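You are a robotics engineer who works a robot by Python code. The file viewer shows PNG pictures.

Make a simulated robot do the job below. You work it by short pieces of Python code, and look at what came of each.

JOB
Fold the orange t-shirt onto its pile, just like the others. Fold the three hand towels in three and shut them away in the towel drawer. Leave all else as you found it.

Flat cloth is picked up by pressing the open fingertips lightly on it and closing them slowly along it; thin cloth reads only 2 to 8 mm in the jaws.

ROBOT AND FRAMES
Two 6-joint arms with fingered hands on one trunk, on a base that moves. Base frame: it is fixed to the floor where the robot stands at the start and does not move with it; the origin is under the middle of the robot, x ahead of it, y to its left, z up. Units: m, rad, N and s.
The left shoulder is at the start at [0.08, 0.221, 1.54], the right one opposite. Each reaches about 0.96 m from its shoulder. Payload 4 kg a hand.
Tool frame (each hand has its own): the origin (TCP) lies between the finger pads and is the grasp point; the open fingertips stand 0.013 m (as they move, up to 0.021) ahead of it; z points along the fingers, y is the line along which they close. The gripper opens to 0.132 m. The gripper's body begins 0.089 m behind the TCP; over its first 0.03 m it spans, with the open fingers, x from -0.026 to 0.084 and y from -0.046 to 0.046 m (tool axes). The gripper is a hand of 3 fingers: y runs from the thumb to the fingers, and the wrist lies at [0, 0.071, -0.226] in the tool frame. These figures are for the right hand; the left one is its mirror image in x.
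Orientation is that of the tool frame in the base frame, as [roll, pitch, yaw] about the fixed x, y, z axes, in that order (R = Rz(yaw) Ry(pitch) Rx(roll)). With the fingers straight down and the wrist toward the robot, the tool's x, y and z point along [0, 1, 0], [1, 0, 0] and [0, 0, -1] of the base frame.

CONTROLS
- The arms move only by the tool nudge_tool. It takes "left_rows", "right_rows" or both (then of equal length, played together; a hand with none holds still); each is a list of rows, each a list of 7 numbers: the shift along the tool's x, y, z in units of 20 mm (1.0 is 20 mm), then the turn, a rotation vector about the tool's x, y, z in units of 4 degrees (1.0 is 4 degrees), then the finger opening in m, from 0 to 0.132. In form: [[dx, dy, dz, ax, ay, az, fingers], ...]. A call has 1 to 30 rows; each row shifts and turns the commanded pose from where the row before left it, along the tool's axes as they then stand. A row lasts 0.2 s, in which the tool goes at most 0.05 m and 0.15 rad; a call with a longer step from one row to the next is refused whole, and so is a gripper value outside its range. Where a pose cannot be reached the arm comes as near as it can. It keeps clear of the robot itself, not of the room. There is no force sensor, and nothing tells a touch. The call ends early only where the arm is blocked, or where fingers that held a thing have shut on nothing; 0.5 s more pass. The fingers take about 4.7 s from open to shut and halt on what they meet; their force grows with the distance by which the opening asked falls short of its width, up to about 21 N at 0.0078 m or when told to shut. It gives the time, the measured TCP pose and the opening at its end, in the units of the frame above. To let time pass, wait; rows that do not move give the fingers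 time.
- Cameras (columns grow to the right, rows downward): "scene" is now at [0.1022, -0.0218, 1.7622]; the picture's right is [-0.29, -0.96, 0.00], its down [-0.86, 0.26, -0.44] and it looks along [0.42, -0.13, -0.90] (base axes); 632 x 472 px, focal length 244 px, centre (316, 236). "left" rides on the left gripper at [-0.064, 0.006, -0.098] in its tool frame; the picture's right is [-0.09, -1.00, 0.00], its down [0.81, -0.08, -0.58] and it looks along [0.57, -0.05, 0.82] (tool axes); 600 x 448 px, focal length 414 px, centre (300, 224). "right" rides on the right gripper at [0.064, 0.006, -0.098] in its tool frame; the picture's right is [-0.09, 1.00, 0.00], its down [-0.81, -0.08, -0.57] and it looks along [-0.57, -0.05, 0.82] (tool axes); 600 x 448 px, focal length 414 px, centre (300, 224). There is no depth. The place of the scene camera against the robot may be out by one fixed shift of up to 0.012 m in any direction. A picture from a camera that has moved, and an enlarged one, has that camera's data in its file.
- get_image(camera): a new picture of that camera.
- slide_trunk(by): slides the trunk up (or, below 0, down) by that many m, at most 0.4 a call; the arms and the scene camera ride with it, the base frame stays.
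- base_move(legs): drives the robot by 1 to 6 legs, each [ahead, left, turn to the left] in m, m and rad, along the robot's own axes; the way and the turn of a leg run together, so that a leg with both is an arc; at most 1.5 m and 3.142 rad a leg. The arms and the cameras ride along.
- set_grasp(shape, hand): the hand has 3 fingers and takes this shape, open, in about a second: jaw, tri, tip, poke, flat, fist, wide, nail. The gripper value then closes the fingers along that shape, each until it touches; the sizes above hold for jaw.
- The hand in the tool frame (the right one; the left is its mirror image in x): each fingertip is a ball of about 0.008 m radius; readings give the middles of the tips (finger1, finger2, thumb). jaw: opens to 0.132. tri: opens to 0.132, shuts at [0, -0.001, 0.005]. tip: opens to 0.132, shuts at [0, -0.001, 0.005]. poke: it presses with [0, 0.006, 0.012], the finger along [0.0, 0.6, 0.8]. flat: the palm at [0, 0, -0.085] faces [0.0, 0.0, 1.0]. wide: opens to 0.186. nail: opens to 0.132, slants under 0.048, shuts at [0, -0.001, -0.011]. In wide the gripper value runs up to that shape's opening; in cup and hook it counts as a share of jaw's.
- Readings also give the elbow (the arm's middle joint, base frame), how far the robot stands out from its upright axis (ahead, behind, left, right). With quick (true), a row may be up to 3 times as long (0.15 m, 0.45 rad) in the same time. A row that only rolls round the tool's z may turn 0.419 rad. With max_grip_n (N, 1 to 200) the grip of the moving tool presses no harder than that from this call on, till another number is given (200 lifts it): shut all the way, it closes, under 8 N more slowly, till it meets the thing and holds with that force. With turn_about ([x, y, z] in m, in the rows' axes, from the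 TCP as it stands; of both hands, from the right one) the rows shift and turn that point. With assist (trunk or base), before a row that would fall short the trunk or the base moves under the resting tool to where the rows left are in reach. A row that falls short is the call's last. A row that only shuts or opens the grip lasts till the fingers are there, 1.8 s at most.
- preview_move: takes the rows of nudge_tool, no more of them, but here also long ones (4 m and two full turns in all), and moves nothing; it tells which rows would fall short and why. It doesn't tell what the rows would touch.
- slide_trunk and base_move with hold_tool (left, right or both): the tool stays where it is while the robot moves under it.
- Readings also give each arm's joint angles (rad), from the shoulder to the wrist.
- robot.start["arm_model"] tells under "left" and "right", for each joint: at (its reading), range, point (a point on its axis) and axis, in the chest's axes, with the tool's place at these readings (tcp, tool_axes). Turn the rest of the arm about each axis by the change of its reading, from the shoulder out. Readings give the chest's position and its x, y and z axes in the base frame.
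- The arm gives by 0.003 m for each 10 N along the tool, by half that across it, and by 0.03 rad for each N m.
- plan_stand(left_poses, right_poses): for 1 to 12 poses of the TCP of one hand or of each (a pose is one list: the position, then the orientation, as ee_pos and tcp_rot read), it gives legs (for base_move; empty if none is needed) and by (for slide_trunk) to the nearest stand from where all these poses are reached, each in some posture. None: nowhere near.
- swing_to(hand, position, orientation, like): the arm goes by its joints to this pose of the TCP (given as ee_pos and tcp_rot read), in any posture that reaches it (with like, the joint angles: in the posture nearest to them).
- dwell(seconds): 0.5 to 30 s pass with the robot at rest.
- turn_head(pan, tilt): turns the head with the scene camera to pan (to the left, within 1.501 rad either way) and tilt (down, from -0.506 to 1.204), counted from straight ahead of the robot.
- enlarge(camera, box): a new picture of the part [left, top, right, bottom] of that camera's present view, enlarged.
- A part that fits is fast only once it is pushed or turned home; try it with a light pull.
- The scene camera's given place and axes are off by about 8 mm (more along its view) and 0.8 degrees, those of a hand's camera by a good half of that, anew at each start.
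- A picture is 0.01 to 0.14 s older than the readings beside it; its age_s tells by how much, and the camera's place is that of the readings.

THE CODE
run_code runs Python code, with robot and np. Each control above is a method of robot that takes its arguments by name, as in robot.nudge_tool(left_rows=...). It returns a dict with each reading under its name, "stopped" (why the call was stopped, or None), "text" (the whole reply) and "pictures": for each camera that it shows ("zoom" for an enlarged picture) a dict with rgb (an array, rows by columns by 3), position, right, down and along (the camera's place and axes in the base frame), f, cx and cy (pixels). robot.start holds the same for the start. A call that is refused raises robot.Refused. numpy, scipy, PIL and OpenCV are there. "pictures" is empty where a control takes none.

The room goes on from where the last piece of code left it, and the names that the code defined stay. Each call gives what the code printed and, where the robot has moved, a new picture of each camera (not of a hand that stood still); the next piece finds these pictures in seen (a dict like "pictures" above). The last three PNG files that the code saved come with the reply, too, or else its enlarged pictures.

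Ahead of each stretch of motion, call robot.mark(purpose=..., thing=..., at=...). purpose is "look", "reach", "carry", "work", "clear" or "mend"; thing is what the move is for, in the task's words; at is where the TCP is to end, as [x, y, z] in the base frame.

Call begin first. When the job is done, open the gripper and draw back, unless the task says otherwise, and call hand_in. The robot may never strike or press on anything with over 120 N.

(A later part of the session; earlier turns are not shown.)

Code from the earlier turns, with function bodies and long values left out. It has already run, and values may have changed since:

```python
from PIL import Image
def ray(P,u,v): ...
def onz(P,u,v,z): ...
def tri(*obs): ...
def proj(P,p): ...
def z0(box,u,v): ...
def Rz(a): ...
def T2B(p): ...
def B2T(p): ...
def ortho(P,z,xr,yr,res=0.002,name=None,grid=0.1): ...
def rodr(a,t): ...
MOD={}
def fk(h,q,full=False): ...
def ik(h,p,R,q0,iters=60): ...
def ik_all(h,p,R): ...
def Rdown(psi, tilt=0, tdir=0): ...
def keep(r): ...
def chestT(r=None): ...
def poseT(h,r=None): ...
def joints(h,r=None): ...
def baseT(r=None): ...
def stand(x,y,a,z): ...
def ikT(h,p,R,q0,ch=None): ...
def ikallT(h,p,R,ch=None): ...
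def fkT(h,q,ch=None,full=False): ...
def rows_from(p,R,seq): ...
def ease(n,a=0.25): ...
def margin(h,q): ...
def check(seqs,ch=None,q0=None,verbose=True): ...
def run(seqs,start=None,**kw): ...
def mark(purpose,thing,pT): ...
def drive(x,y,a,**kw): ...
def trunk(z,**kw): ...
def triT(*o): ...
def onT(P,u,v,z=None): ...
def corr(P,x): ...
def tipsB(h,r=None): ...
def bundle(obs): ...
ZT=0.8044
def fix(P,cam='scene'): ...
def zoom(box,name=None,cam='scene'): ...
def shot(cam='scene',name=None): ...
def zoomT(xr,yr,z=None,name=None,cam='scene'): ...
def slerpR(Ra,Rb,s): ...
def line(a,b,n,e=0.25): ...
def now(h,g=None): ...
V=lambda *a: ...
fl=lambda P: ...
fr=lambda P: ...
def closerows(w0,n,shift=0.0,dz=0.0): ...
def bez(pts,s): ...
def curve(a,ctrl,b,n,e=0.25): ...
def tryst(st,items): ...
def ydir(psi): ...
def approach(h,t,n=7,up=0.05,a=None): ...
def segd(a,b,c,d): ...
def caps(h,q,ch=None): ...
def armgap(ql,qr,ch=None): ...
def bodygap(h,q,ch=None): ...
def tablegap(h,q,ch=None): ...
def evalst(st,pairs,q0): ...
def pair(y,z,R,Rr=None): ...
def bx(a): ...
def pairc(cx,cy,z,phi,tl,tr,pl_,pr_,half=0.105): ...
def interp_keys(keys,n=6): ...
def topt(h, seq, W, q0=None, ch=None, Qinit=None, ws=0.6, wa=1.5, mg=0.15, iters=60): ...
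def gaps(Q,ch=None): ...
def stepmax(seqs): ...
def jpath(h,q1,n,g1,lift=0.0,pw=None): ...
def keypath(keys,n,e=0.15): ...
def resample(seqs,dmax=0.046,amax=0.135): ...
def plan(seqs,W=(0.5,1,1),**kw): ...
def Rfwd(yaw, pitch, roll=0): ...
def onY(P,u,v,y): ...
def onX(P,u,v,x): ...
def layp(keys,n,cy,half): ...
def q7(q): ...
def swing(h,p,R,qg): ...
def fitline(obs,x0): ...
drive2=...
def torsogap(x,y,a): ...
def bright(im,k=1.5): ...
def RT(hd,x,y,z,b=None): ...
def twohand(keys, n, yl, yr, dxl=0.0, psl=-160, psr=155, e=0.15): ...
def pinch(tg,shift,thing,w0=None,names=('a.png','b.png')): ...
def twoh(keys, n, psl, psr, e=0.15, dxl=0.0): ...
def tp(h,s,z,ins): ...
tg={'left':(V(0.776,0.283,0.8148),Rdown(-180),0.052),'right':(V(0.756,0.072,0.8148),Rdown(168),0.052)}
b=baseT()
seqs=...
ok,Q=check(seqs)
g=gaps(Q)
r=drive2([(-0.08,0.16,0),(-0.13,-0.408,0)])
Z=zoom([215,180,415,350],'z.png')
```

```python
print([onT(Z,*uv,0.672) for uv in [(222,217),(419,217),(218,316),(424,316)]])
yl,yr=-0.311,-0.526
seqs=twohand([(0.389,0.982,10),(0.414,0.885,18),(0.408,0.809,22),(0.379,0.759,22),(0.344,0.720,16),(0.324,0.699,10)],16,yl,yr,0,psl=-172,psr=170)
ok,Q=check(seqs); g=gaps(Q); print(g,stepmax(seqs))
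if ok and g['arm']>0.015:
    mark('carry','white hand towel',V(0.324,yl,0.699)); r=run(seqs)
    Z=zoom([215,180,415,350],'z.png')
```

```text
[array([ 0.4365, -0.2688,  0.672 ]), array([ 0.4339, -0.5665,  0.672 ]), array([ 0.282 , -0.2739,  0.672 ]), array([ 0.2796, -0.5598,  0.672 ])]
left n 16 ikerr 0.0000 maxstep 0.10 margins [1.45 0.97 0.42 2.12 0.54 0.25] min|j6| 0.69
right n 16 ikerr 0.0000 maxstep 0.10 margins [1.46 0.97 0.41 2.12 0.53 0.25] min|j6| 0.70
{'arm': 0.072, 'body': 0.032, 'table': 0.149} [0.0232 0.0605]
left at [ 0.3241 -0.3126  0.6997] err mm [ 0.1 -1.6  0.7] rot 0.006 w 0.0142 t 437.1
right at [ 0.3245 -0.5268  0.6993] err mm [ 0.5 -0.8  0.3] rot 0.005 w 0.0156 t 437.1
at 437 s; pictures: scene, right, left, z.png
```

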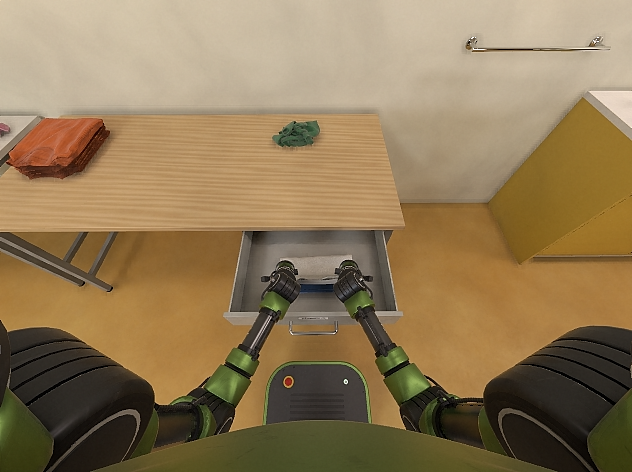

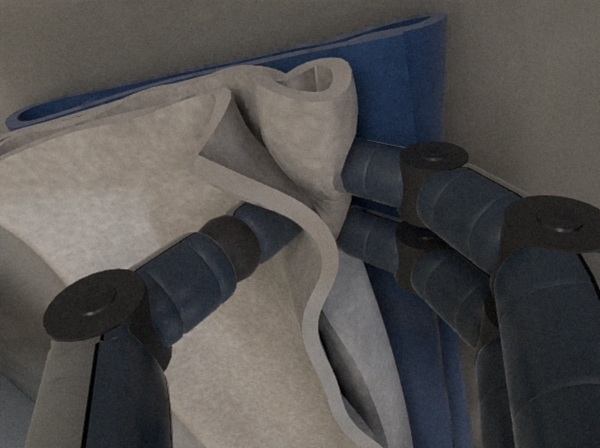

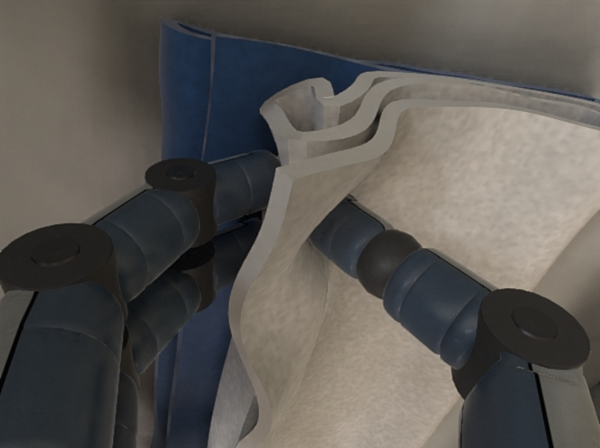

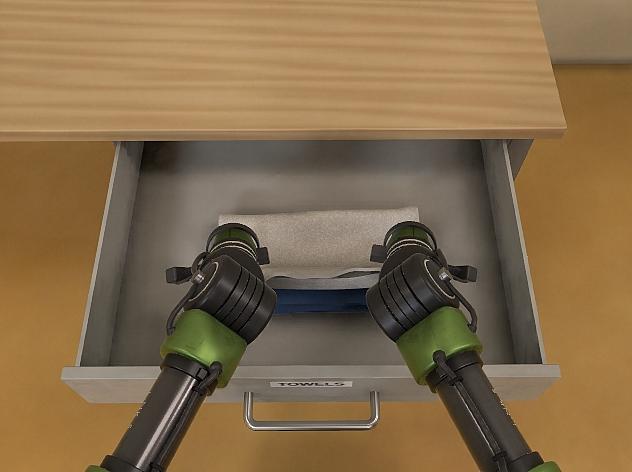

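```python
def release_up(zend=0.97,gend=0.04,w=0.052,sh=0.014):
    seqs={}
    for h in ('left','right'):
        a=now(h); y=a[1][:,1].copy(); y[2]=0; y/=np.linalg.norm(y)
        b=(a[0]+y*sh+V(0,0,0.002),a[1],w)
        s=[(a[0]+(b[0]-a[0])*k/7,a[1],a[2]+(w-a[2])*min(1,k/6)) for k in range(1,8)]
        c=(b[0]+V(-0.004,0,0.06),a[1],w)
        d=(V(0.33,a[0][1]+(0.02 if h=='left' else -0.02),zend),a[1],gend)
        seqs[h]=s+line(b,c,3)+line(c,d,7,0.15)
    return seqs
seqs=release_up()
ok,Q=check(seqs); print(gaps(Q),stepmax(seqs))
if ok:
    mark('clear','white hand towel',seqs['left'][-1][0]); r=run(seqs)
    Z=zoom([215,180,415,350],'z.png'); Zg=zoomT((0.96,1.26),(-0.48,-0.16),name='g.png')
    ortho(Zg,ZT+0.01,(0.94,1.28),(-0.50,-0.15),0.0006,'o.png',0.05)
```

```text
left n 17 ikerr 0.0000 maxstep 0.10 margins [1.42 0.92 0.23 2.24 0.51 0.24] min|j6| 0.79
right n 17 ikerr 0.0000 maxstep 0.10 margins [1.42 0.92 0.24 2.24 0.51 0.25] min|j6| 0.79
{'arm': 0.066, 'body': 0.032, 'table': 0.173} [0.0338 0.    ]
left at [ 0.3313 -0.2917  0.9695] err mm [ 1.3  0.9 -0.5] rot 0.002 w 0.0412 t 441.1
right at [ 0.3306 -0.5482  0.9692] err mm [ 0.6 -1.4 -0.8] rot 0.002 w 0.0406 t 441.1
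at 441 s; pictures: scene, right, left, z.png, g.png, o.png
```

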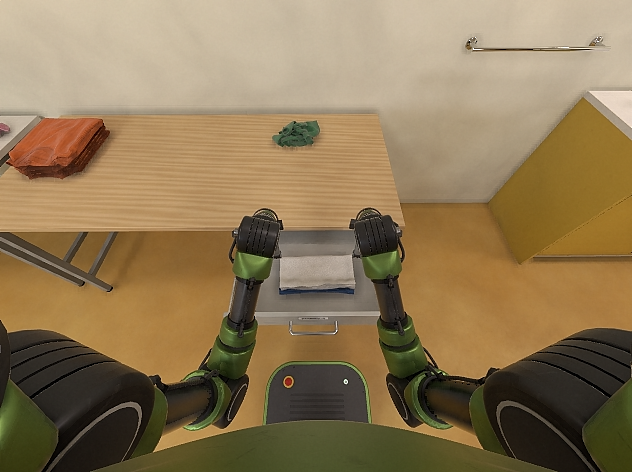

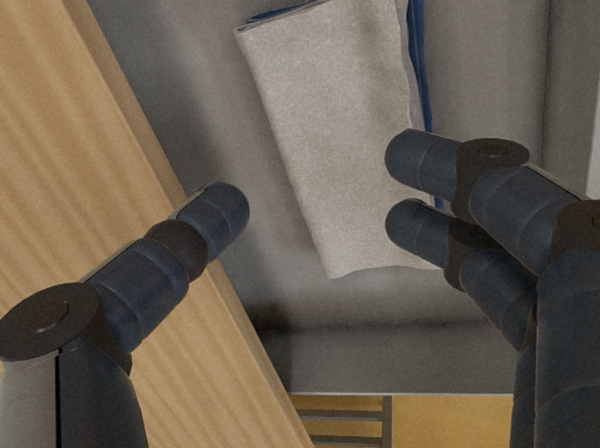

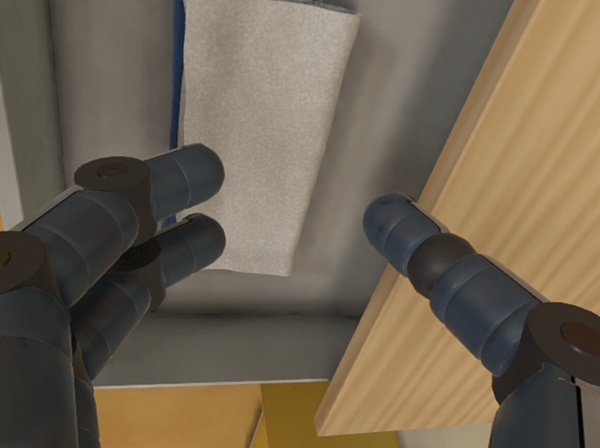

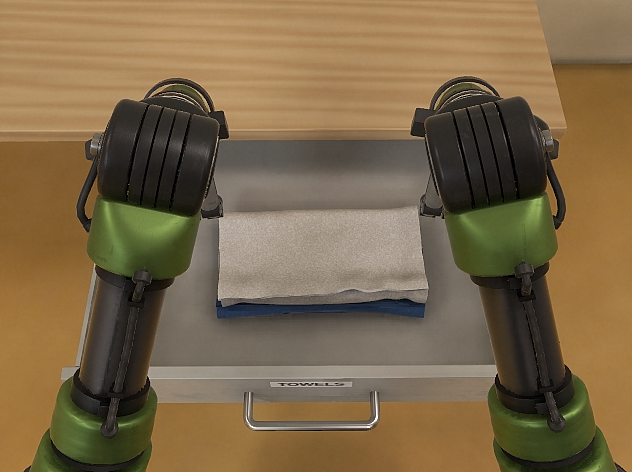

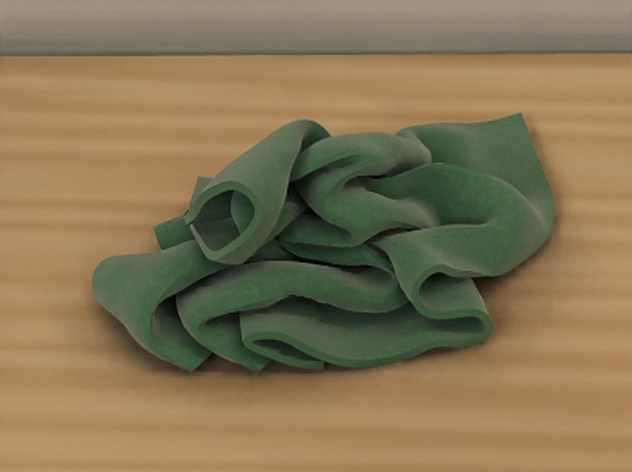

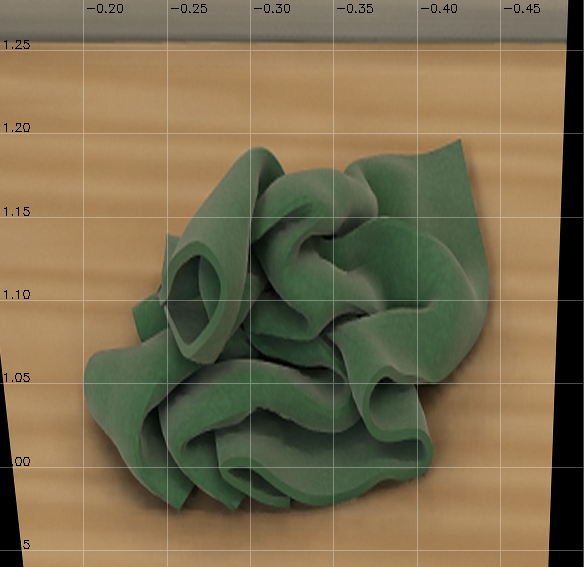

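```python
q0={h:joints(h) for h in ('left','right')}
for st in [(0.37,0.15,0,1.32),(0.36,0.15,-15,1.32),(0.34,0.15,-25,1.32),(0.32,0.15,-32,1.32),(0.28,0.15,-40,1.32)]:
    b=stand(*st); sl=b[0]+b[1]@V(0.08,0.221,0); sr=b[0]+b[1]@V(0.08,-0.221,0)
    print(st,'torso',round(torsogap(*st[:3]),3),'R->C2 %.3f R->C1 %.3f L->(1.0,-.22) %.3f L->(1.09,-.24) %.3f'%(np.hypot(*(sr[:2]-[0.975,-0.32])),np.hypot(*(sr[:2]-[1.2,-0.42])),np.hypot(*(sl[:2]-[1.0,-0.22])),np.hypot(*(sl[:2]-[1.09,-0.24]))))
im=Image.fromarray(Zg['rgb']).crop((70,90,570,390)).resize((1250,750),Image.LANCZOS)
a=np.array(im).astype(float); a=255*(a/255)**0.6; Image.fromarray(np.clip(a*1.1,0,255).astype(np.uint8)).save('g2.png')
```

```text
(0.37, 0.15, 0, 1.32) torso 0.06 R->C2 0.577 R->C1 0.823 L->(1.0,-.22) 0.804 L->(1.09,-.24) 0.881
(0.36, 0.15, -15, 1.32) torso 0.048 R->C2 0.635 R->C1 0.881 L->(1.0,-.22) 0.752 L->(1.09,-.24) 0.829
(0.34, 0.15, -25, 1.32) torso 0.044 R->C2 0.692 R->C1 0.938 L->(1.0,-.22) 0.725 L->(1.09,-.24) 0.802
(0.32, 0.15, -32, 1.32) torso 0.049 R->C2 0.739 R->C1 0.985 L->(1.0,-.22) 0.710 L->(1.09,-.24) 0.788
(0.28, 0.15, -40, 1.32) torso 0.075 R->C2 0.810 R->C1 1.055 L->(1.0,-.22) 0.706 L->(1.09,-.24) 0.786
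at 441 s; pictures: g2.png
```

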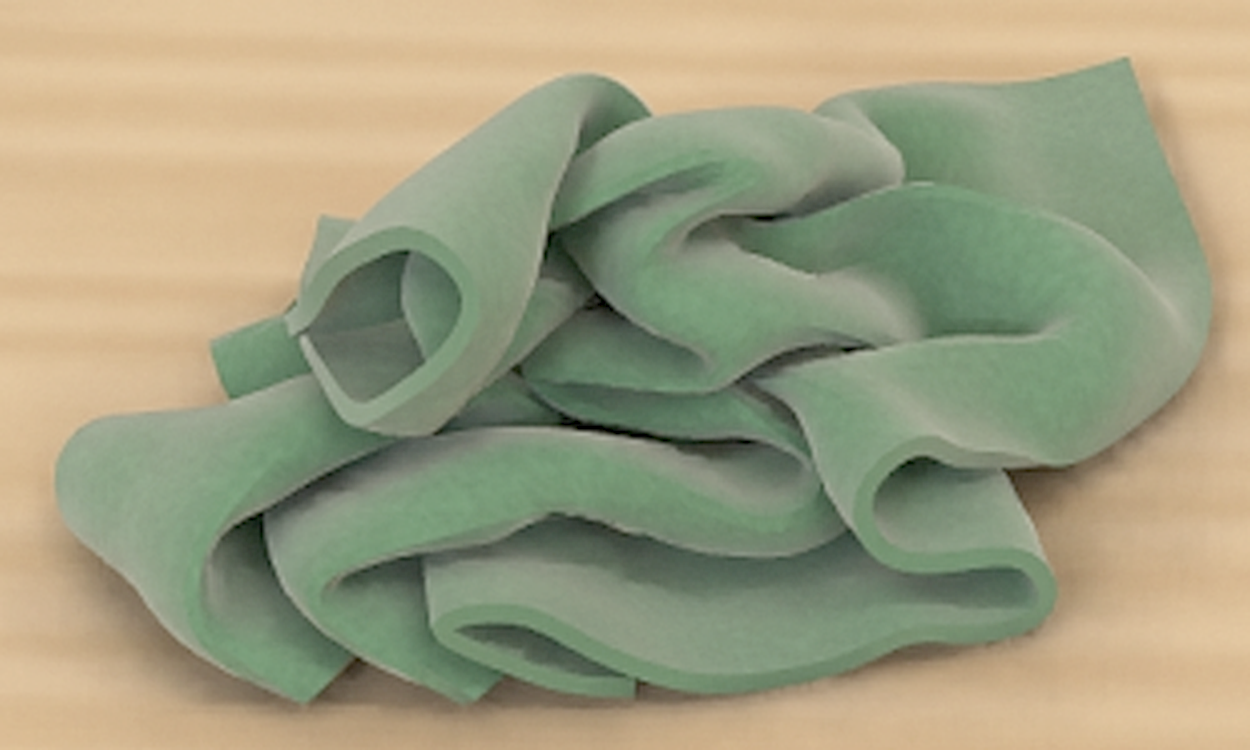

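```python
mark('reach','green hand towel',V(0.80,0.05,0.97))
r=drive2([(-0.09,0.17,0),(0.322,0.165,-27)])
print(r['stopped'],poseT('left')[0],poseT('right')[0],chestT()[0])
Zg2=zoomT((0.96,1.24),(-0.46,-0.18),name='g.png')
a=Zg2['rgb'].astype(float); a=255*(a/255)**0.6; Image.fromarray(np.clip(a*1.1,0,255).astype(np.uint8)).resize((1264,944),Image.LANCZOS).save('g2.png')
```

```text
base [  0.2972   0.1663 -26.0905] [0.54, 0.29, 0.31, 0.31]
None [0.7811 0.0714 0.9696] [ 0.67   -0.1599  0.9696] [0.2977 0.165  1.3523]
at 447 s; pictures: scene, right, left, g.png, g2.png
```

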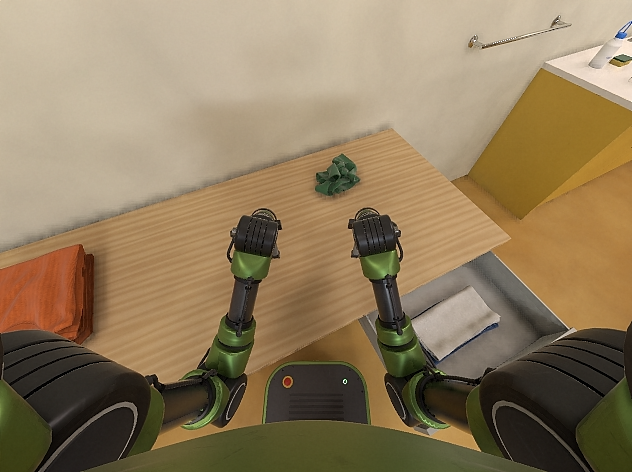

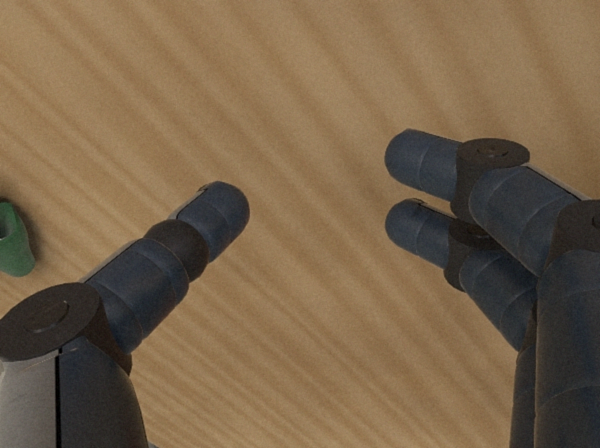

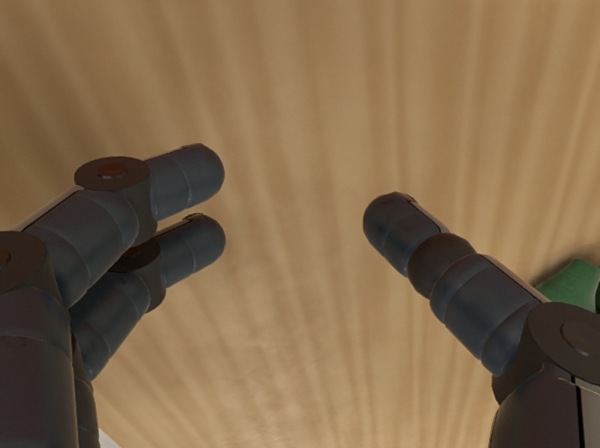

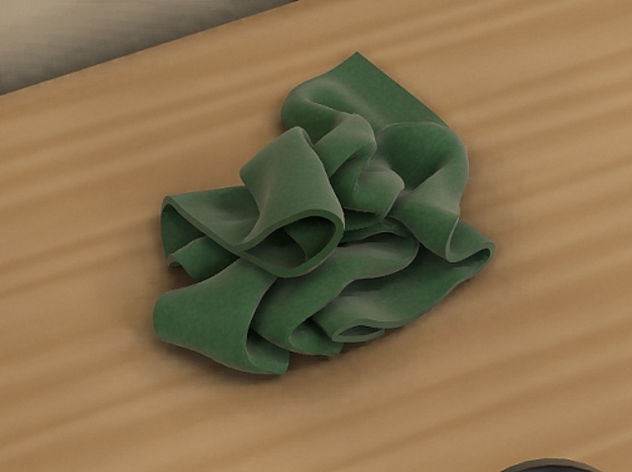

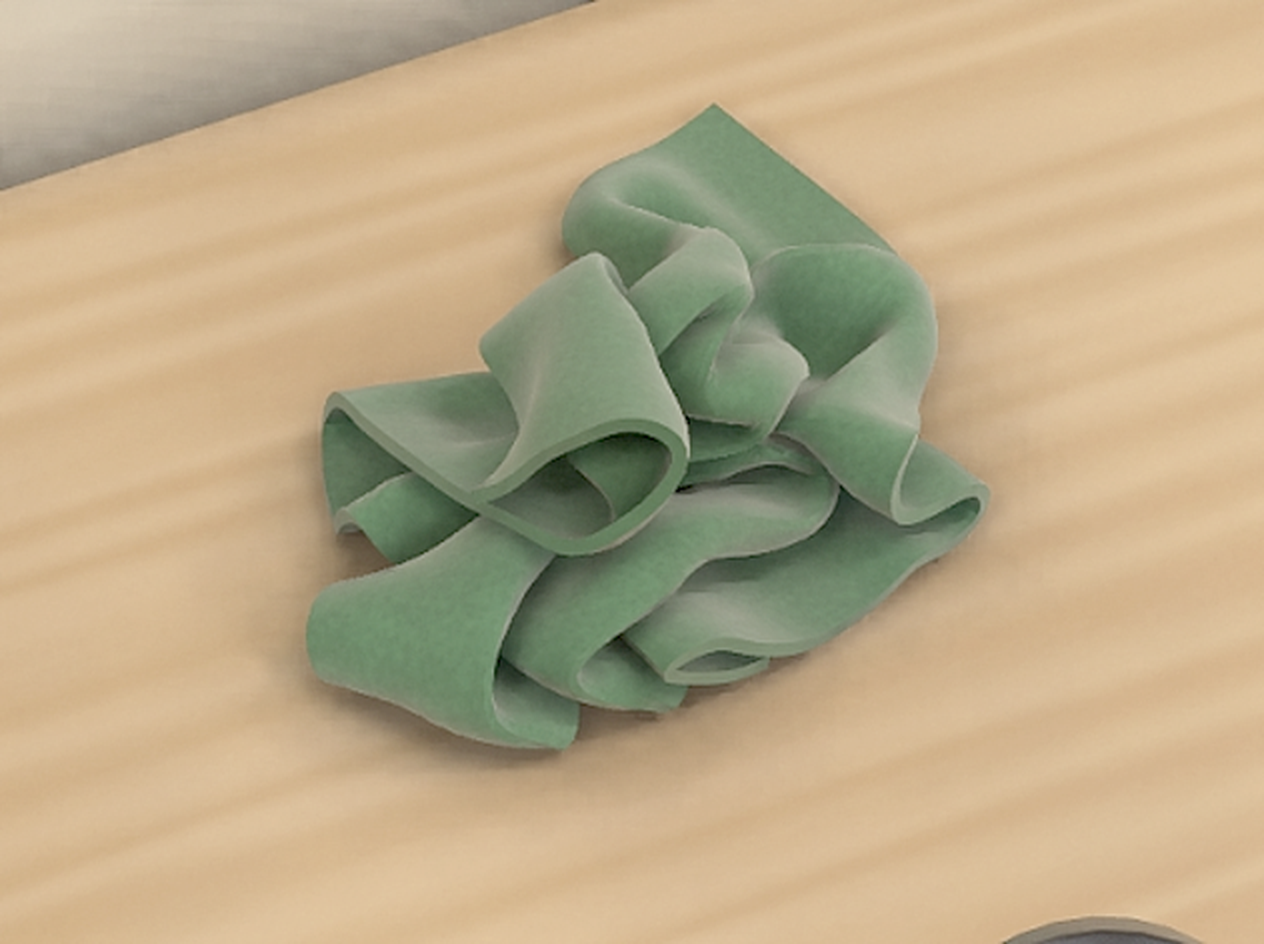

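```python
g1=lambda u,v:(Zg,70+u/2.5,90+v/2.5); g2=lambda u,v:(Zg2,u/2,v/2)
for n,a,b in [('C1',(1128,58),(714,104)),('C4',(289,325),(476,496)),('rim top',(405,230),(600,425)),('rim right',(470,295),(686,462)),('rim bottom',(370,425),(570,552)),('left peak',(322,217),(335,395)),('left low',(213,343),(337,525)),('far top',(590,75),(595,255)),('C2',(635,692),(768,668)),('loop C2',(437,635),(667,675)),('tip a',(305,702),(565,748)),('tip b',(468,702),(670,712))]:
    p,res=triT(g1(*a),g2(*b)); print(n,p,res)
print(MOD['left']['rg'])
```

```text
C1 [ 1.2251 -0.4263  0.7967] [0.0001 0.0001]
C4 [ 1.0596 -0.2516  0.8423] [0.0002 0.0002]
rim top [ 1.0413 -0.2794  0.8743] [0.001 0.001]
rim right [ 1.0182 -0.2935  0.875 ] [0.0013 0.0013]
rim bottom [ 1.0348 -0.2689  0.8357] [0.0003 0.0003]
left peak [ 1.1448 -0.2492  0.8106] [0.0001 0.0001]
left low [ 1.0993 -0.2278  0.8091] [0.0019 0.0019]
far top [ 1.1075 -0.3138  0.8673] [0.0005 0.0005]
C2 [ 1.0053 -0.3211  0.7928] [0.0005 0.0005]
loop C2 [ 0.9995 -0.2825  0.8123] [0.0004 0.0004]
tip a [ 1.003  -0.2528  0.7933] [0. 0.]
tip b [ 1.0021 -0.2867  0.7934] [0.0002 0.0002]
[[-1.8675  1.8675]
 [-1.1519  2.1642]
 [ 0.0349  2.5656]
 [-2.8623  2.8623]
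 [-2.0071  2.0071]
 [-3.002   3.002 ]]
at 447 s; pictures: none, as the robot has not moved
```

```python
def Rzy(z,y):
    z=np.array(z,float); z/=np.linalg.norm(z); y=np.array(y,float); y=y-z*(y@z); y/=np.linalg.norm(y); return np.c_[np.cross(y,z),y,z]
print(joints('left'),joints('right'))
pf=V(1.044,-0.274,0.868)
for z,y in [((0.75,-0.6,-0.28),(0.376,0.58,0.72)),((0.7,-0.6,-0.4),(0.376,0.58,0.72)),((0.65,-0.58,-0.5),(0.376,0.58,0.72)),((0.7,-0.6,-0.4),(0.45,0.7,0.55))]:
    R=Rzy(z,y)
    for cz in (1.352,1.30):
        b=baseT(); ch=stand(b[0],b[1],b[2],cz)
        best=None
        for g in ([-0.3,0.9,0.6,0,0.3,-0.7],[-0.3,0.9,0.6,0,0.3,0.7],[-0.3,0.9,0.6,0,-0.3,-0.7],[-0.3,0.9,0.6,0,-0.3,0.7]):
            q,e=ikT('left',pf,R,np.array(g,float),ch)
            print(z,cz,np.round(q,2),round(e,4),round(tablegap('left',q,ch),3))
```

```text
[-0.347 -0.024  2.339 -0.36  -1.506 -2.766] [-0.344 -0.023  2.337 -0.367 -1.504 -2.751]
(0.75, -0.6, -0.28) 1.352 [-0.32  1.02  0.03  1.01 -0.46 -0.21] 0.0123 0.077
(0.75, -0.6, -0.28) 1.352 [-0.32  1.02  0.03  1.01 -0.46 -0.21] 0.0123 0.077
(0.75, -0.6, -0.28) 1.352 [-0.32  0.97  0.12  0.92 -0.49 -0.12] 0.0138 0.068
(0.75, -0.6, -0.28) 1.352 [-0.32  1.02  0.03  1.01 -0.46 -0.21] 0.0123 0.077
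(0.75, -0.6, -0.28) 1.3 [-0.32  0.79  0.65  0.63 -0.75  0.25] 0.0 0.065
(0.75, -0.6, -0.28) 1.3 [-0.32  0.79  0.65  0.63 -0.75  0.25] 0.0 0.065
(0.75, -0.6, -0.28) 1.3 [-0.32  0.79  0.65  0.63 -0.75  0.25] 0.0 0.065
(0.75, -0.6, -0.28) 1.3 [-0.32  0.79  0.65  0.63 -0.75  0.25] 0.0 0.065
(0.7, -0.6, -0.4) 1.352 [-0.3   0.89  0.38  0.69 -0.74  0.2 ] 0.0163 0.086
(0.7, -0.6, -0.4) 1.352 [-0.3   1.06  0.03  0.85 -0.6  -0.01] 0.0162 0.089
(0.7, -0.6, -0.4) 1.352 [-0.3   1.12  0.03  0.92 -0.55 -0.1 ] 0.0164 0.139
(0.7, -0.6, -0.4) 1.352 [-0.3   1.06  0.03  0.85 -0.6  -0.01] 0.0162 0.089
(0.7, -0.6, -0.4) 1.3 [-0.3   0.85  0.59  0.62 -0.88  0.31] 0.0 0.081
(0.7, -0.6, -0.4) 1.3 [-0.3   0.85  0.59  0.62 -0.88  0.31] 0.0 0.081
(0.7, -0.6, -0.4) 1.3 [-0.3   0.85  0.59  0.62 -0.88  0.31] 0.0 0.081
(0.7, -0.6, -0.4) 1.3 [-0.3   0.85  0.59  0.62 -0.88  0.31] 0.0 0.081
(0.65, -0.58, -0.5) 1.352 [-0.25  1.6   0.03  1.77 -2.01 -3.  ] 1.048 0.489
(0.65, -0.58, -0.5) 1.352 [-0.29  1.04  0.12  0.74 -0.75  0.18] 0.0271 0.101
(0.65, -0.58, -0.5) 1.352 [-0.29  1.04  0.12  0.74 -0.75  0.18] 0.027 0.101
(0.65, -0.58, -0.5) 1.352 [-0.29  1.08  0.03  0.77 -0.72  0.14] 0.0233 0.102
(0.65, -0.58, -0.5) 1.3 [-0.29  0.94  0.46  0.64 -0.95  0.35] 0.0 0.095
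(0.65, -0.58, -0.5) 1.3 [-0.29  0.94  0.46  0.64 -0.95  0.35] 0.0 0.095
(0.65, -0.58, -0.5) 1.3 [-0.29  0.94  0.46  0.64 -0.95  0.35] 0.0 0.095
(0.65, -0.58, -0.5) 1.3 [-0.29  0.94  0.46  0.64 -0.95  0.35] 0.0 0.095
(0.7, -0.6, -0.4) 1.352 [-0.29  0.82  0.49  0.88 -0.74  0.24] 0.0141 0.088
(0.7, -0.6, -0.4) 1.352 [-0.29  1.03  0.04  1.13 -0.61 -0.07] 0.0176 0.087
(0.7, -0.6, -0.4) 1.352 [-0.29  0.97  0.16  1.06 -0.64  0.02] 0.0221 0.086
(0.7, -0.6, -0.4) 1.352 [-0.29  1.03  0.04  1.13 -0.61 -0.07] 0.0177 0.087
(0.7, -0.6, -0.4) 1.3 [-0.29  0.83  0.59  0.83 -0.83  0.34] 0.0 0.081
(0.7, -0.6, -0.4) 1.3 [-0.29  0.83  0.59  0.83 -0.83  0.34] 0.0 0.081
(0.7, -0.6, -0.4) 1.3 [-0.29  0.83  0.59  0.83 -0.83  0.34] 0.0 0.081
(0.7, -0.6, -0.4) 1.3 [-0.29  0.83  0.59  0.83 -0.83  0.34] 0.0 0.081
at 447 s; pictures: none, as the robot has not moved
```

```python
for z in [(0.7,-0.6,-0.4),(0.65,-0.58,-0.5),(0.6,-0.55,-0.58)]:
  for y in [(-0.376,-0.58,-0.72),(-0.4,-0.3,-0.85)]:
    R=Rzy(z,y)
    for cz in (1.352,1.31):
        b=baseT(); ch=stand(b[0],b[1],b[2],cz)
        q,e=ikT('left',pf,R,np.array([-0.3,0.8,0.7,0.3,-0.5,-2.6]),ch)
        print(z,y,cz,np.round(q,2),round(e,4),round(tablegap('left',q,ch),3))
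```

```text
(0.7, -0.6, -0.4) (-0.376, -0.58, -0.72) 1.352 [-0.47  0.94  0.03 -2.28 -0.94  0.08] 0.0443 0.057
(0.7, -0.6, -0.4) (-0.376, -0.58, -0.72) 1.31 [-0.47  0.92  0.16 -2.18 -0.89 -0.07] 0.0235 0.041
(0.7, -0.6, -0.4) (-0.4, -0.3, -0.85) 1.352 [-0.45  0.84  0.2  -2.51 -0.86 -0.05] 0.0489 0.066
(0.7, -0.6, -0.4) (-0.4, -0.3, -0.85) 1.31 [-0.45  0.77  0.45 -2.37 -0.75 -0.23] 0.0167 0.052
(0.65, -0.58, -0.5) (-0.376, -0.58, -0.72) 1.352 [-0.47  0.75  0.5  -1.94 -0.71 -0.34] 0.0309 0.063
(0.65, -0.58, -0.5) (-0.376, -0.58, -0.72) 1.31 [-0.47  0.98  0.13 -2.03 -0.81 -0.2 ] 0.0052 0.046
(0.65, -0.58, -0.5) (-0.4, -0.3, -0.85) 1.352 [-0.44  0.95  0.03 -2.47 -0.82 -0.06] 0.0339 0.072
(0.65, -0.58, -0.5) (-0.4, -0.3, -0.85) 1.31 [-0.44  0.9   0.23 -2.31 -0.73 -0.26] 0.0023 0.056
(0.6, -0.55, -0.58) (-0.376, -0.58, -0.72) 1.352 [-0.46  0.81  0.43 -1.77 -0.68 -0.49] 0.0265 0.066
(0.6, -0.55, -0.58) (-0.376, -0.58, -0.72) 1.31 [-0.46  0.97  0.21 -1.82 -0.74 -0.42] 0.0006 0.053
(0.6, -0.55, -0.58) (-0.4, -0.3, -0.85) 1.352 [-0.44  0.72  0.57 -2.07 -0.53 -0.53] 0.0243 0.082
(0.6, -0.55, -0.58) (-0.4, -0.3, -0.85) 1.31 [-0.44  0.85  0.41 -2.05 -0.59 -0.54] 0.0 0.064
at 447 s; pictures: none, as the robot has not moved
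```

```python
for st in [(0.33,0.14,-30),(0.325,0.135,-34),(0.32,0.125,-36)]:
  print(st,round(torsogap(*st),3))
  for z,y in [((0.65,-0.58,-0.5),(-0.376,-0.5,-0.78)),((0.58,-0.52,-0.63),(-0.45,-0.5,-0.7))]:
    R=Rzy(z,y)
    for cz in (1.352,1.31):
        ch=stand(*st,cz)
        for g in ([-0.3,0.8,0.7,0.3,-0.5,-2.6],[-0.4,0.6,1.0,1.2,0.5,2.6],[-0.4,0.6,1.0,-1.3,-0.5,-1.0]):
            q,e=ikT('left',pf,R,np.array(g,float),ch)
            if e<0.002: print('  ',z,cz,np.round(q,2),round(e,4),round(tablegap('left',q,ch),3)); break
```

```text
(0.33, 0.14, -30) 0.043
   (0.65, -0.58, -0.5) 1.352 [-0.41  0.61  0.69 -1.93 -0.72 -0.47] 0.0 0.047
   (0.65, -0.58, -0.5) 1.31 [-0.41  0.55  0.92 -1.74 -0.68 -0.73] 0.0 0.047
   (0.58, -0.52, -0.63) 1.352 [-0.42  0.63  0.76 -1.51 -0.73 -0.84] 0.0 0.06
   (0.58, -0.52, -0.63) 1.31 [-0.42  0.59  0.96 -1.35 -0.75 -1.06] 0.0 0.06
(0.325, 0.135, -34) 0.04
   (0.65, -0.58, -0.5) 1.352 [-0.33  0.52  0.83 -1.87 -0.69 -0.56] 0.0 0.047
   (0.65, -0.58, -0.5) 1.31 [-0.33  0.48  1.03 -1.69 -0.66 -0.8 ] 0.0 0.047
   (0.58, -0.52, -0.63) 1.352 [-0.33  0.55  0.9  -1.45 -0.72 -0.92] 0.0 0.06
   (0.58, -0.52, -0.63) 1.31 [-0.33  0.53  1.06 -1.3  -0.75 -1.13] 0.0 0.06
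(0.32, 0.125, -36) 0.042
   (0.65, -0.58, -0.5) 1.352 [-0.28  0.47  0.92 -1.84 -0.67 -0.6 ] 0.0 0.047
   (0.65, -0.58, -0.5) 1.31 [-0.28  0.43  1.1  -1.66 -0.64 -0.84] 0.0 0.047
   (0.58, -0.52, -0.63) 1.352 [-0.28  0.5   0.98 -1.41 -0.71 -0.98] 0.0 0.06
   (0.58, -0.52, -0.63) 1.31 [-0.28  0.48  1.14 -1.26 -0.74 -1.18] 0.0 0.06
at 447 s; pictures: none, as the robot has not moved
```

```python
Rg=Rzy((0.6,-0.54,-0.59),(-0.42,-0.52,-0.74))
pf=V(1.036,-0.270,0.868)
mark('reach','green hand towel',pf)
r=drive(0.325,0.137,-33); print(r['stopped'])
pre=(pf-Rg[:,2]*0.075,Rg,0.032)
seqs={'left':curve(now('left'),[pre[0]-Rg[:,2]*0.06],pre,12)}
ok,Q=check(seqs); g=gaps(Q); print(g,stepmax(seqs))
if ok and g['arm']>0.02 and stepmax(seqs)[1]<0.15 and not r['stopped']:
    r=run(seqs); Zg3=zoomT((0.96,1.24),(-0.46,-0.18),name='g.png')
```

```text
base [  0.3211   0.1346 -32.7941] [0.54, 0.29, 0.31, 0.31]
None
left n 12 ikerr 0.0000 maxstep 0.24 margins [1.49 1.14 0.25 1.57 0.53 0.26] min|j6| 0.76
{'arm': 0.074, 'body': 0.048, 'table': 0.1} [0.0302 0.0956]
left at [ 0.9905 -0.2295  0.9125] err mm [-0.5 -0.   0.2] rot 0.006 w 0.0324 t 452.3
at 452 s; pictures: scene, right, left, g.png
```

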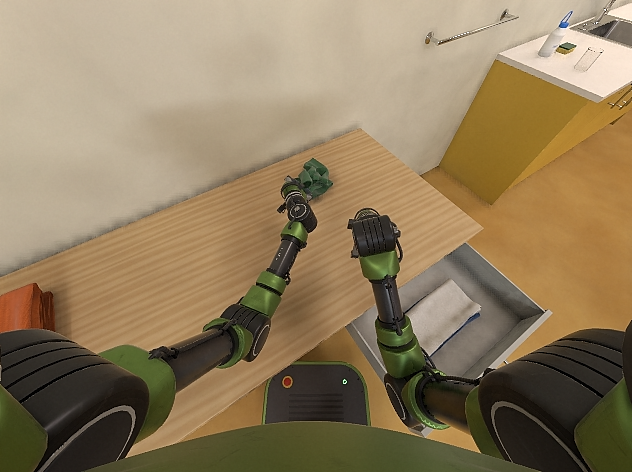

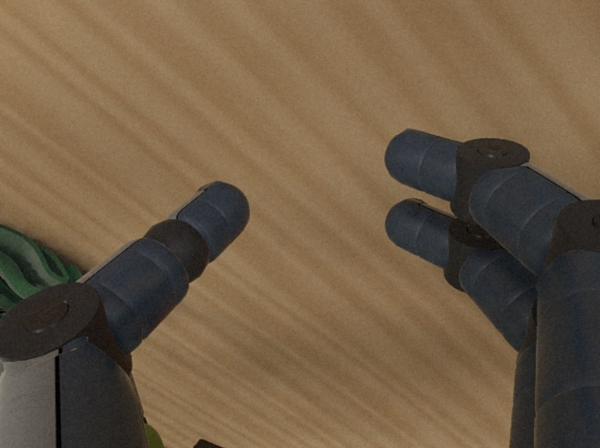

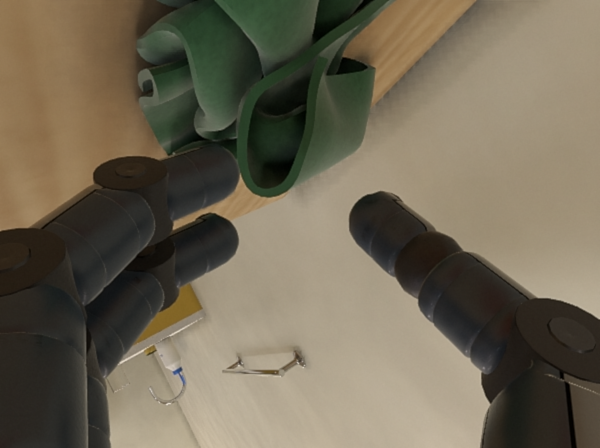

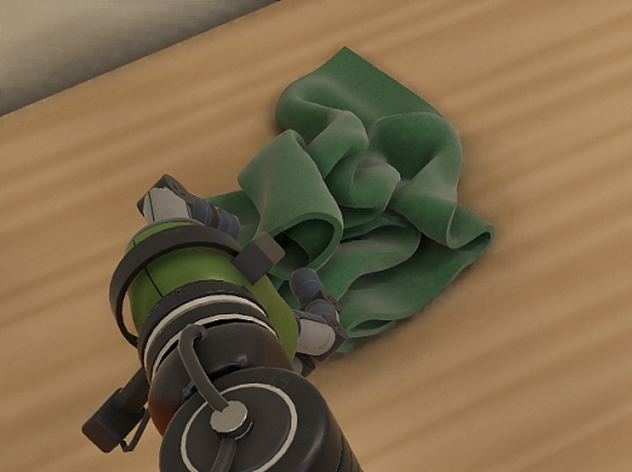

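```python
Lp=fl(seen['left']); p0,R0=poseT('left')
Zl2=zoom([190,20,430,200],'l2.png','left')
a=Zl2['rgb'].astype(float); a=255*(a/255)**0.6; Image.fromarray(np.clip(a*1.1,0,255).astype(np.uint8)).save('l2.png')
# rim curve from scene view Zg2 and left view, matched along epipolar lines
rimS=np.array([(476,496),(510,484),(550,452),(600,428),(640,424),(672,436),(686,462),(676,492),(640,522),(600,545),(570,550),(540,538),(480,503),(410,460)])/2
rimL=np.array([(322,58),(316,80),(312,110),(307,140),(298,170),(283,189),(264,194),(248,183),(242,160),(241,130),(246,102),(262,84),(290,66),(320,46),(350,24),(380,3)])
tt=np.linspace(0,len(rimL)-1,300); RL=np.c_[np.interp(tt,np.arange(len(rimL)),rimL[:,0]),np.interp(tt,np.arange(len(rimL)),rimL[:,1])]
print('C4',triT((Lp,322,58),g2(476,496),g1(289,325)),triT((Lp,322,58),g2(476,496)))
for uv in rimS:
    res=np.array([triT((Lp,*x),(Zg2,*uv))[1][0] for x in RL]); idx=[i for i in range(1,299) if res[i]<res[i-1] and res[i]<=res[i+1] and res[i]<0.003]
    print(uv,[(np.round(RL[i]).astype(int).tolist(),np.round(R0.T@(triT((Lp,*RL[i]),(Zg2,*uv))[0]-p0),3).tolist()) for i in idx])
```

```text
C4 (array([ 1.0523, -0.2512,  0.8494]), array([0.0026, 0.0033, 0.0025])) (array([ 1.046 , -0.2449,  0.8562]), array([0.0011, 0.0011]))
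[238. 248.] [([327, 41], [-0.032, -0.011, 0.09])]
[255. 242.] [([322, 59], [-0.023, -0.009, 0.094]), ([321, 62], [-0.023, -0.009, 0.091]), ([320, 66], [-0.022, -0.009, 0.088]), ([319, 68], [-0.022, -0.008, 0.086]), ([318, 71], [-0.021, -0.008, 0.083]), ([317, 75], [-0.02, -0.008, 0.08]), ([317, 77], [-0.02, -0.008, 0.078]), ([316, 79], [-0.02, -0.008, 0.077]), ([317, 48], [-0.025, -0.008, 0.104])]
[275. 226.] [([321, 62], [-0.015, -0.01, 0.122]), ([319, 68], [-0.014, -0.01, 0.117]), ([318, 72], [-0.013, -0.01, 0.112]), ([317, 76], [-0.012, -0.009, 0.109]), ([316, 80], [-0.011, -0.009, 0.105]), ([315, 85], [-0.01, -0.009, 0.1]), ([315, 88], [-0.01, -0.008, 0.098]), ([315, 91], [-0.009, -0.008, 0.095]), ([314, 95], [-0.008, -0.008, 0.091]), ([314, 98], [-0.008, -0.008, 0.088]), ([313, 103], [-0.007, -0.008, 0.084]), ([313, 106], [-0.006, -0.008, 0.082]), ([314, 50], [-0.017, -0.009, 0.137])]
[300. 214.] [([314, 94], [0.001, -0.008, 0.121]), ([314, 97], [0.002, -0.008, 0.118]), ([313, 100], [0.002, -0.007, 0.115]), ([313, 103], [0.003, -0.007, 0.112]), ([313, 106], [0.003, -0.007, 0.109]), ([312, 109], [0.004, -0.007, 0.106]), ([312, 112], [0.004, -0.007, 0.103]), ([311, 115], [0.005, -0.007, 0.101]), ([310, 119], [0.006, -0.006, 0.097]), ([310, 122], [0.006, -0.006, 0.094]), ([309, 125], [0.007, -0.006, 0.091]), ([309, 128], [0.007, -0.006, 0.089]), ([308, 131], [0.008, -0.006, 0.086]), ([308, 134], [0.008, -0.006, 0.084]), ([307, 137], [0.009, -0.005, 0.082]), ([305, 148], [0.01, -0.005, 0.073]), ([301, 160], [0.012, -0.004, 0.065]), ([300, 163], [0.012, -0.004, 0.063]), ([305, 56], [-0.007, -0.006, 0.166])]
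[320. 212.] [([285, 186], [0.022, 0.002, 0.059]), ([293, 64], [0.001, 0.001, 0.177])]
[336. 218.] [([266, 193], [0.027, 0.01, 0.06]), ([278, 73], [0.007, 0.009, 0.175])]
[343. 231.] [([250, 184], [0.025, 0.018, 0.063]), ([263, 83], [0.009, 0.018, 0.157])]
[338. 246.] [([248, 182], [0.02, 0.02, 0.056]), ([242, 161], [0.017, 0.022, 0.07]), ([242, 156], [0.016, 0.022, 0.073]), ([242, 153], [0.016, 0.022, 0.075]), ([251, 96], [0.007, 0.023, 0.126])]
[320. 261.] [([247, 179], [0.01, 0.02, 0.042]), ([245, 170], [0.009, 0.021, 0.047]), ([242, 159], [0.007, 0.021, 0.053]), ([242, 156], [0.007, 0.022, 0.055]), ([242, 153], [0.007, 0.022, 0.057]), ([242, 149], [0.006, 0.022, 0.06]), ([242, 146], [0.006, 0.022, 0.062]), ([241, 141], [0.005, 0.022, 0.065]), ([241, 137], [0.005, 0.022, 0.068]), ([241, 134], [0.004, 0.023, 0.07]), ([241, 131], [0.004, 0.023, 0.072])]
[300.  272.5] [([247, 180], [0.001, 0.018, 0.025]), ([246, 176], [0.0, 0.018, 0.028]), ([245, 170], [-0.0, 0.019, 0.03]), ([243, 164], [-0.001, 0.019, 0.033]), ([242, 159], [-0.001, 0.02, 0.036]), ([242, 156], [-0.002, 0.02, 0.037]), ([242, 153], [-0.002, 0.02, 0.039]), ([242, 150], [-0.002, 0.02, 0.041]), ([242, 147], [-0.003, 0.02, 0.042]), ([241, 144], [-0.003, 0.02, 0.044]), ([241, 140], [-0.004, 0.02, 0.047]), ([241, 137], [-0.004, 0.02, 0.049]), ([241, 134], [-0.004, 0.021, 0.05]), ([241, 131], [-0.005, 0.021, 0.052])]
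[285. 275.] [([248, 182], [-0.004, 0.016, 0.015]), ([247, 178], [-0.005, 0.016, 0.017]), ([246, 174], [-0.005, 0.016, 0.018]), ([245, 170], [-0.005, 0.016, 0.02]), ([243, 165], [-0.006, 0.017, 0.023]), ([255, 92], [-0.015, 0.017, 0.066])]
[270. 269.] [([262, 193], [-0.006, 0.01, 0.005]), ([276, 75], [-0.021, 0.009, 0.072])]
[240.  251.5] [([321, 45], [-0.031, -0.009, 0.084])]
[205. 230.] [([374, 7], [-0.044, -0.031, 0.105])]
at 452 s; pictures: l2.png
```

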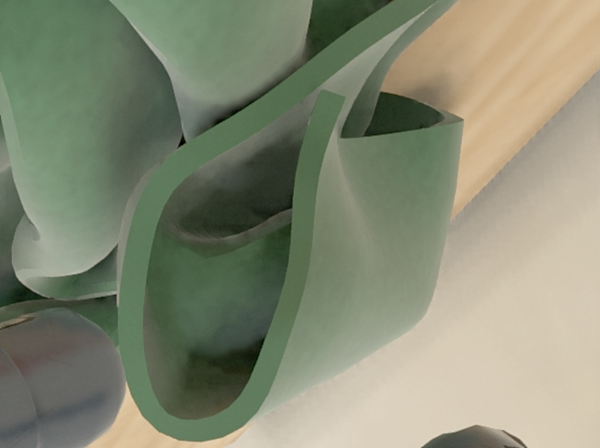

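```python
w=0.030
pts=[(0.001,-0.002,0.012),(0.001,-0.006,0.032),(0.001,-0.010,0.052),(0.001,-0.014,0.068),(0.0,-0.018,0.081),(0.0,-0.020,0.088)]
seqs={'left':[(p0+R0@V(*d),R0,w) for d in pts]}
ok,Q=check(seqs); print(gaps(Q))
if ok:
    mark('reach','green hand towel',seqs['left'][-1][0]); r=run(seqs); Zg3=zoomT((0.96,1.24),(-0.46,-0.18),name='g.png')
```

```text
left n 6 ikerr 0.0000 maxstep 0.12 margins [1.49 1.51 0.76 1.25 1.26 1.85] min|j6| 0.67
{'arm': 0.079, 'body': 0.127, 'table': 0.059}
left at [ 1.0595 -0.2707  0.8709] err mm [ 0.7  0.7 -0.2] rot 0.000 w 0.0292 t 454.2
at 454 s; pictures: scene, left, g.png
```

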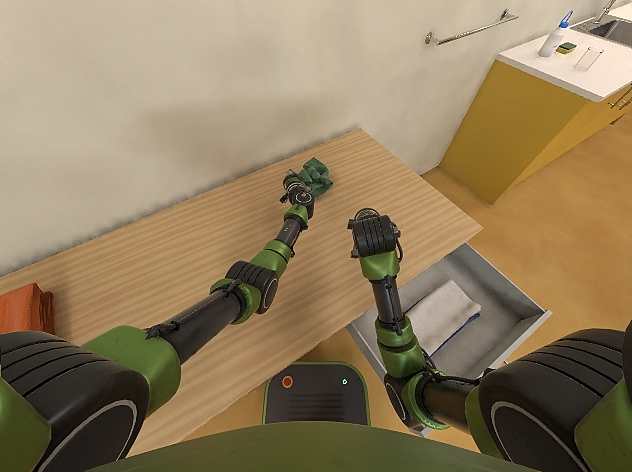

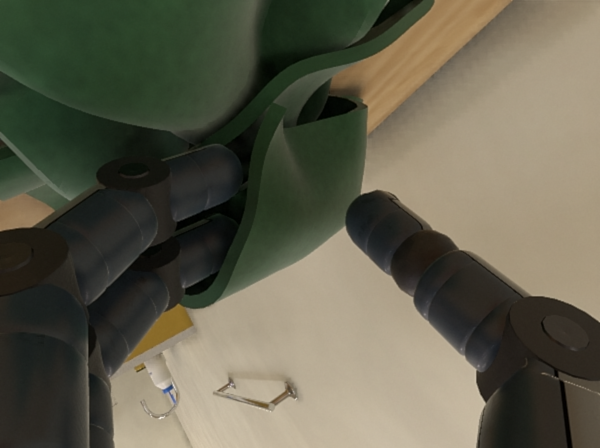

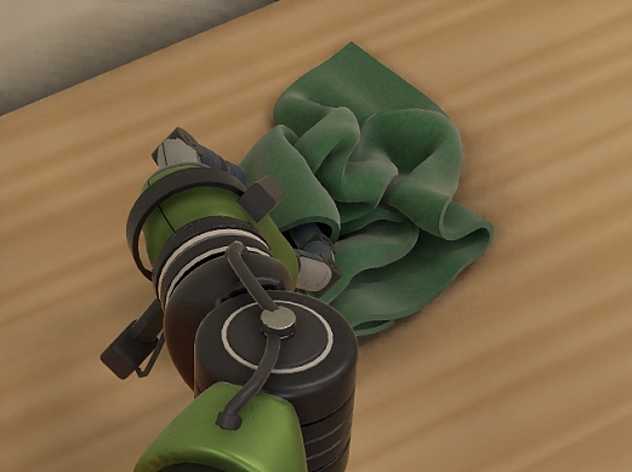

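```python
rows=[[0,0,0.006/0.02,0,0,0,0.030],[0,0,0.006/0.02,0,0,0,0.027]]+closerows(0.027,6,0.010)
mark('work','green hand towel',poseT('left')[0])
r=keep(robot.nudge_tool(left_rows=rows)); print(poseT('left')[0],r['left_gripper_width'],r['left_fingertips'],r['stopped'])
```

```text
[ 1.0583 -0.2801  0.8588] 0.0098 [[-0.0116, 0.0094, 0.003], [0.0117, 0.0078, 0.0025], [0.0007, -0.0054, 0.0005]] None
at 457 s; pictures: scene, left
```

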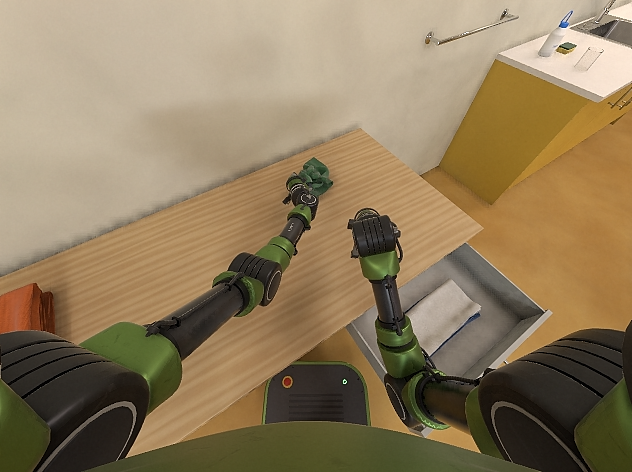

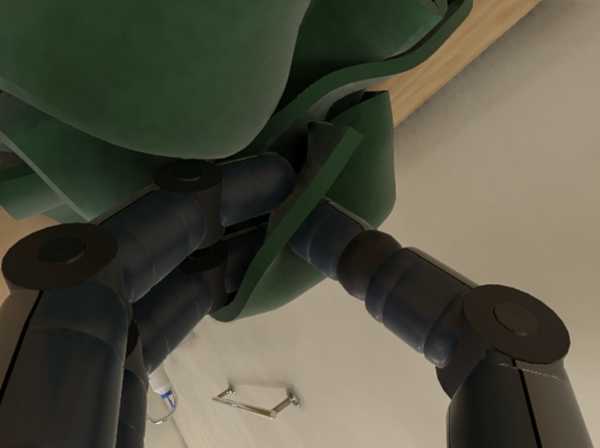

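```python
a=now('left',0)
t=(V(0.862,-0.108,0.935),Rdown(-200,30,-80),0)
seqs={'left':curve(a,[a[0]+V(-0.04,0.04,0.08)],t,12)}
ok,Q=check(seqs); g=gaps(Q); print(g,stepmax(seqs))
if ok and g['arm']>0.02:
    mark('carry','green hand towel',t[0]); r=run(seqs); Zg3=zoomT((0.80,1.24),(-0.46,-0.05),name='g.png')
```

```text
left n 12 ikerr 0.0000 maxstep 0.31 margins [1.53 1.19 0.52 1.25 0.97 0.46] min|j6| 0.62
{'arm': 0.109, 'body': 0.063, 'table': 0.055} [0.0285 0.0683]
left at [ 0.8622 -0.1068  0.935 ] err mm [0.2 1.2 0. ] rot 0.006 w 0.0082 t 460.3
at 460 s; pictures: scene, left, g.png
```

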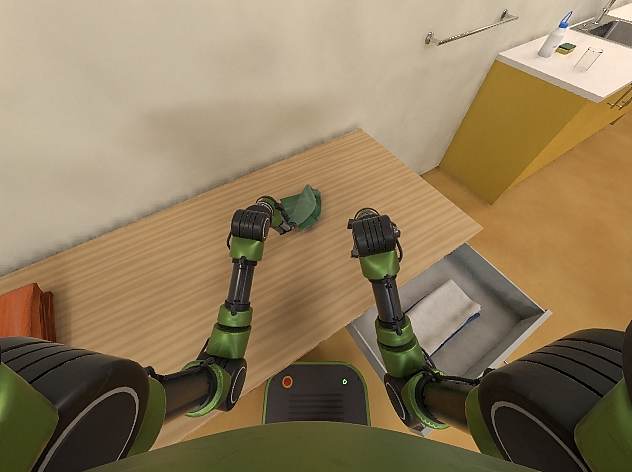

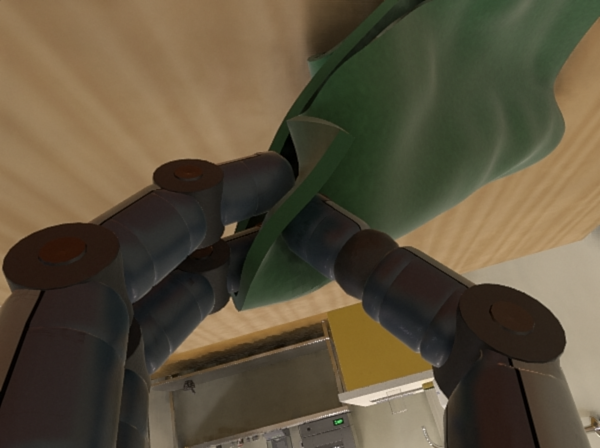

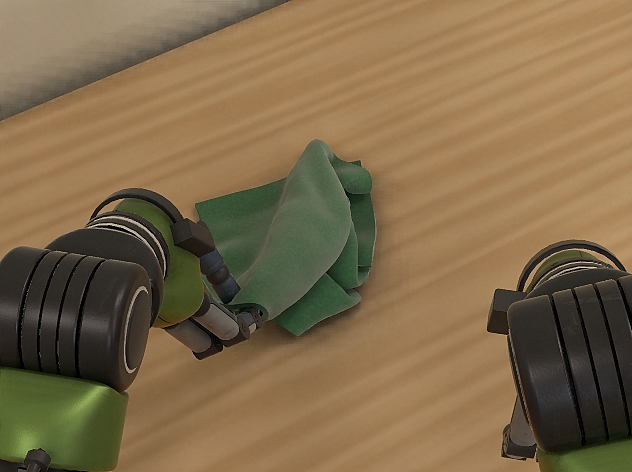

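```python
Zg4=zoomT((0.85,1.13),(-0.36,-0.08),name='g.png')
a=Zg4['rgb'].astype(float); a=255*(a/255)**0.6; Image.fromarray(np.clip(a*1.1,0,255).astype(np.uint8)).resize((1264,944),Image.LANCZOS).save('g2.png')
o=ortho(Zg3,ZT,(0.78,1.2),(-0.45,-0.02),0.0007,'o.png',0.05)
for uv in [(197,203),(297,335),(360,161),(360,298)]: print(onT(Zg3,*uv))
a=seen['left']['rgb'].astype(float); a=255*(a/255)**0.6; Image.fromarray(np.clip(a*1.1,0,255).astype(np.uint8)).resize((1200,896),Image.LANCZOS).save('l2.png')
```

```text
[ 1.0729 -0.165   0.8044]
[ 0.8873 -0.1657  0.8044]
[ 1.0328 -0.3281  0.8044]
[ 0.8909 -0.2352  0.8044]
at 461 s; pictures: g2.png, o.png, l2.png
```

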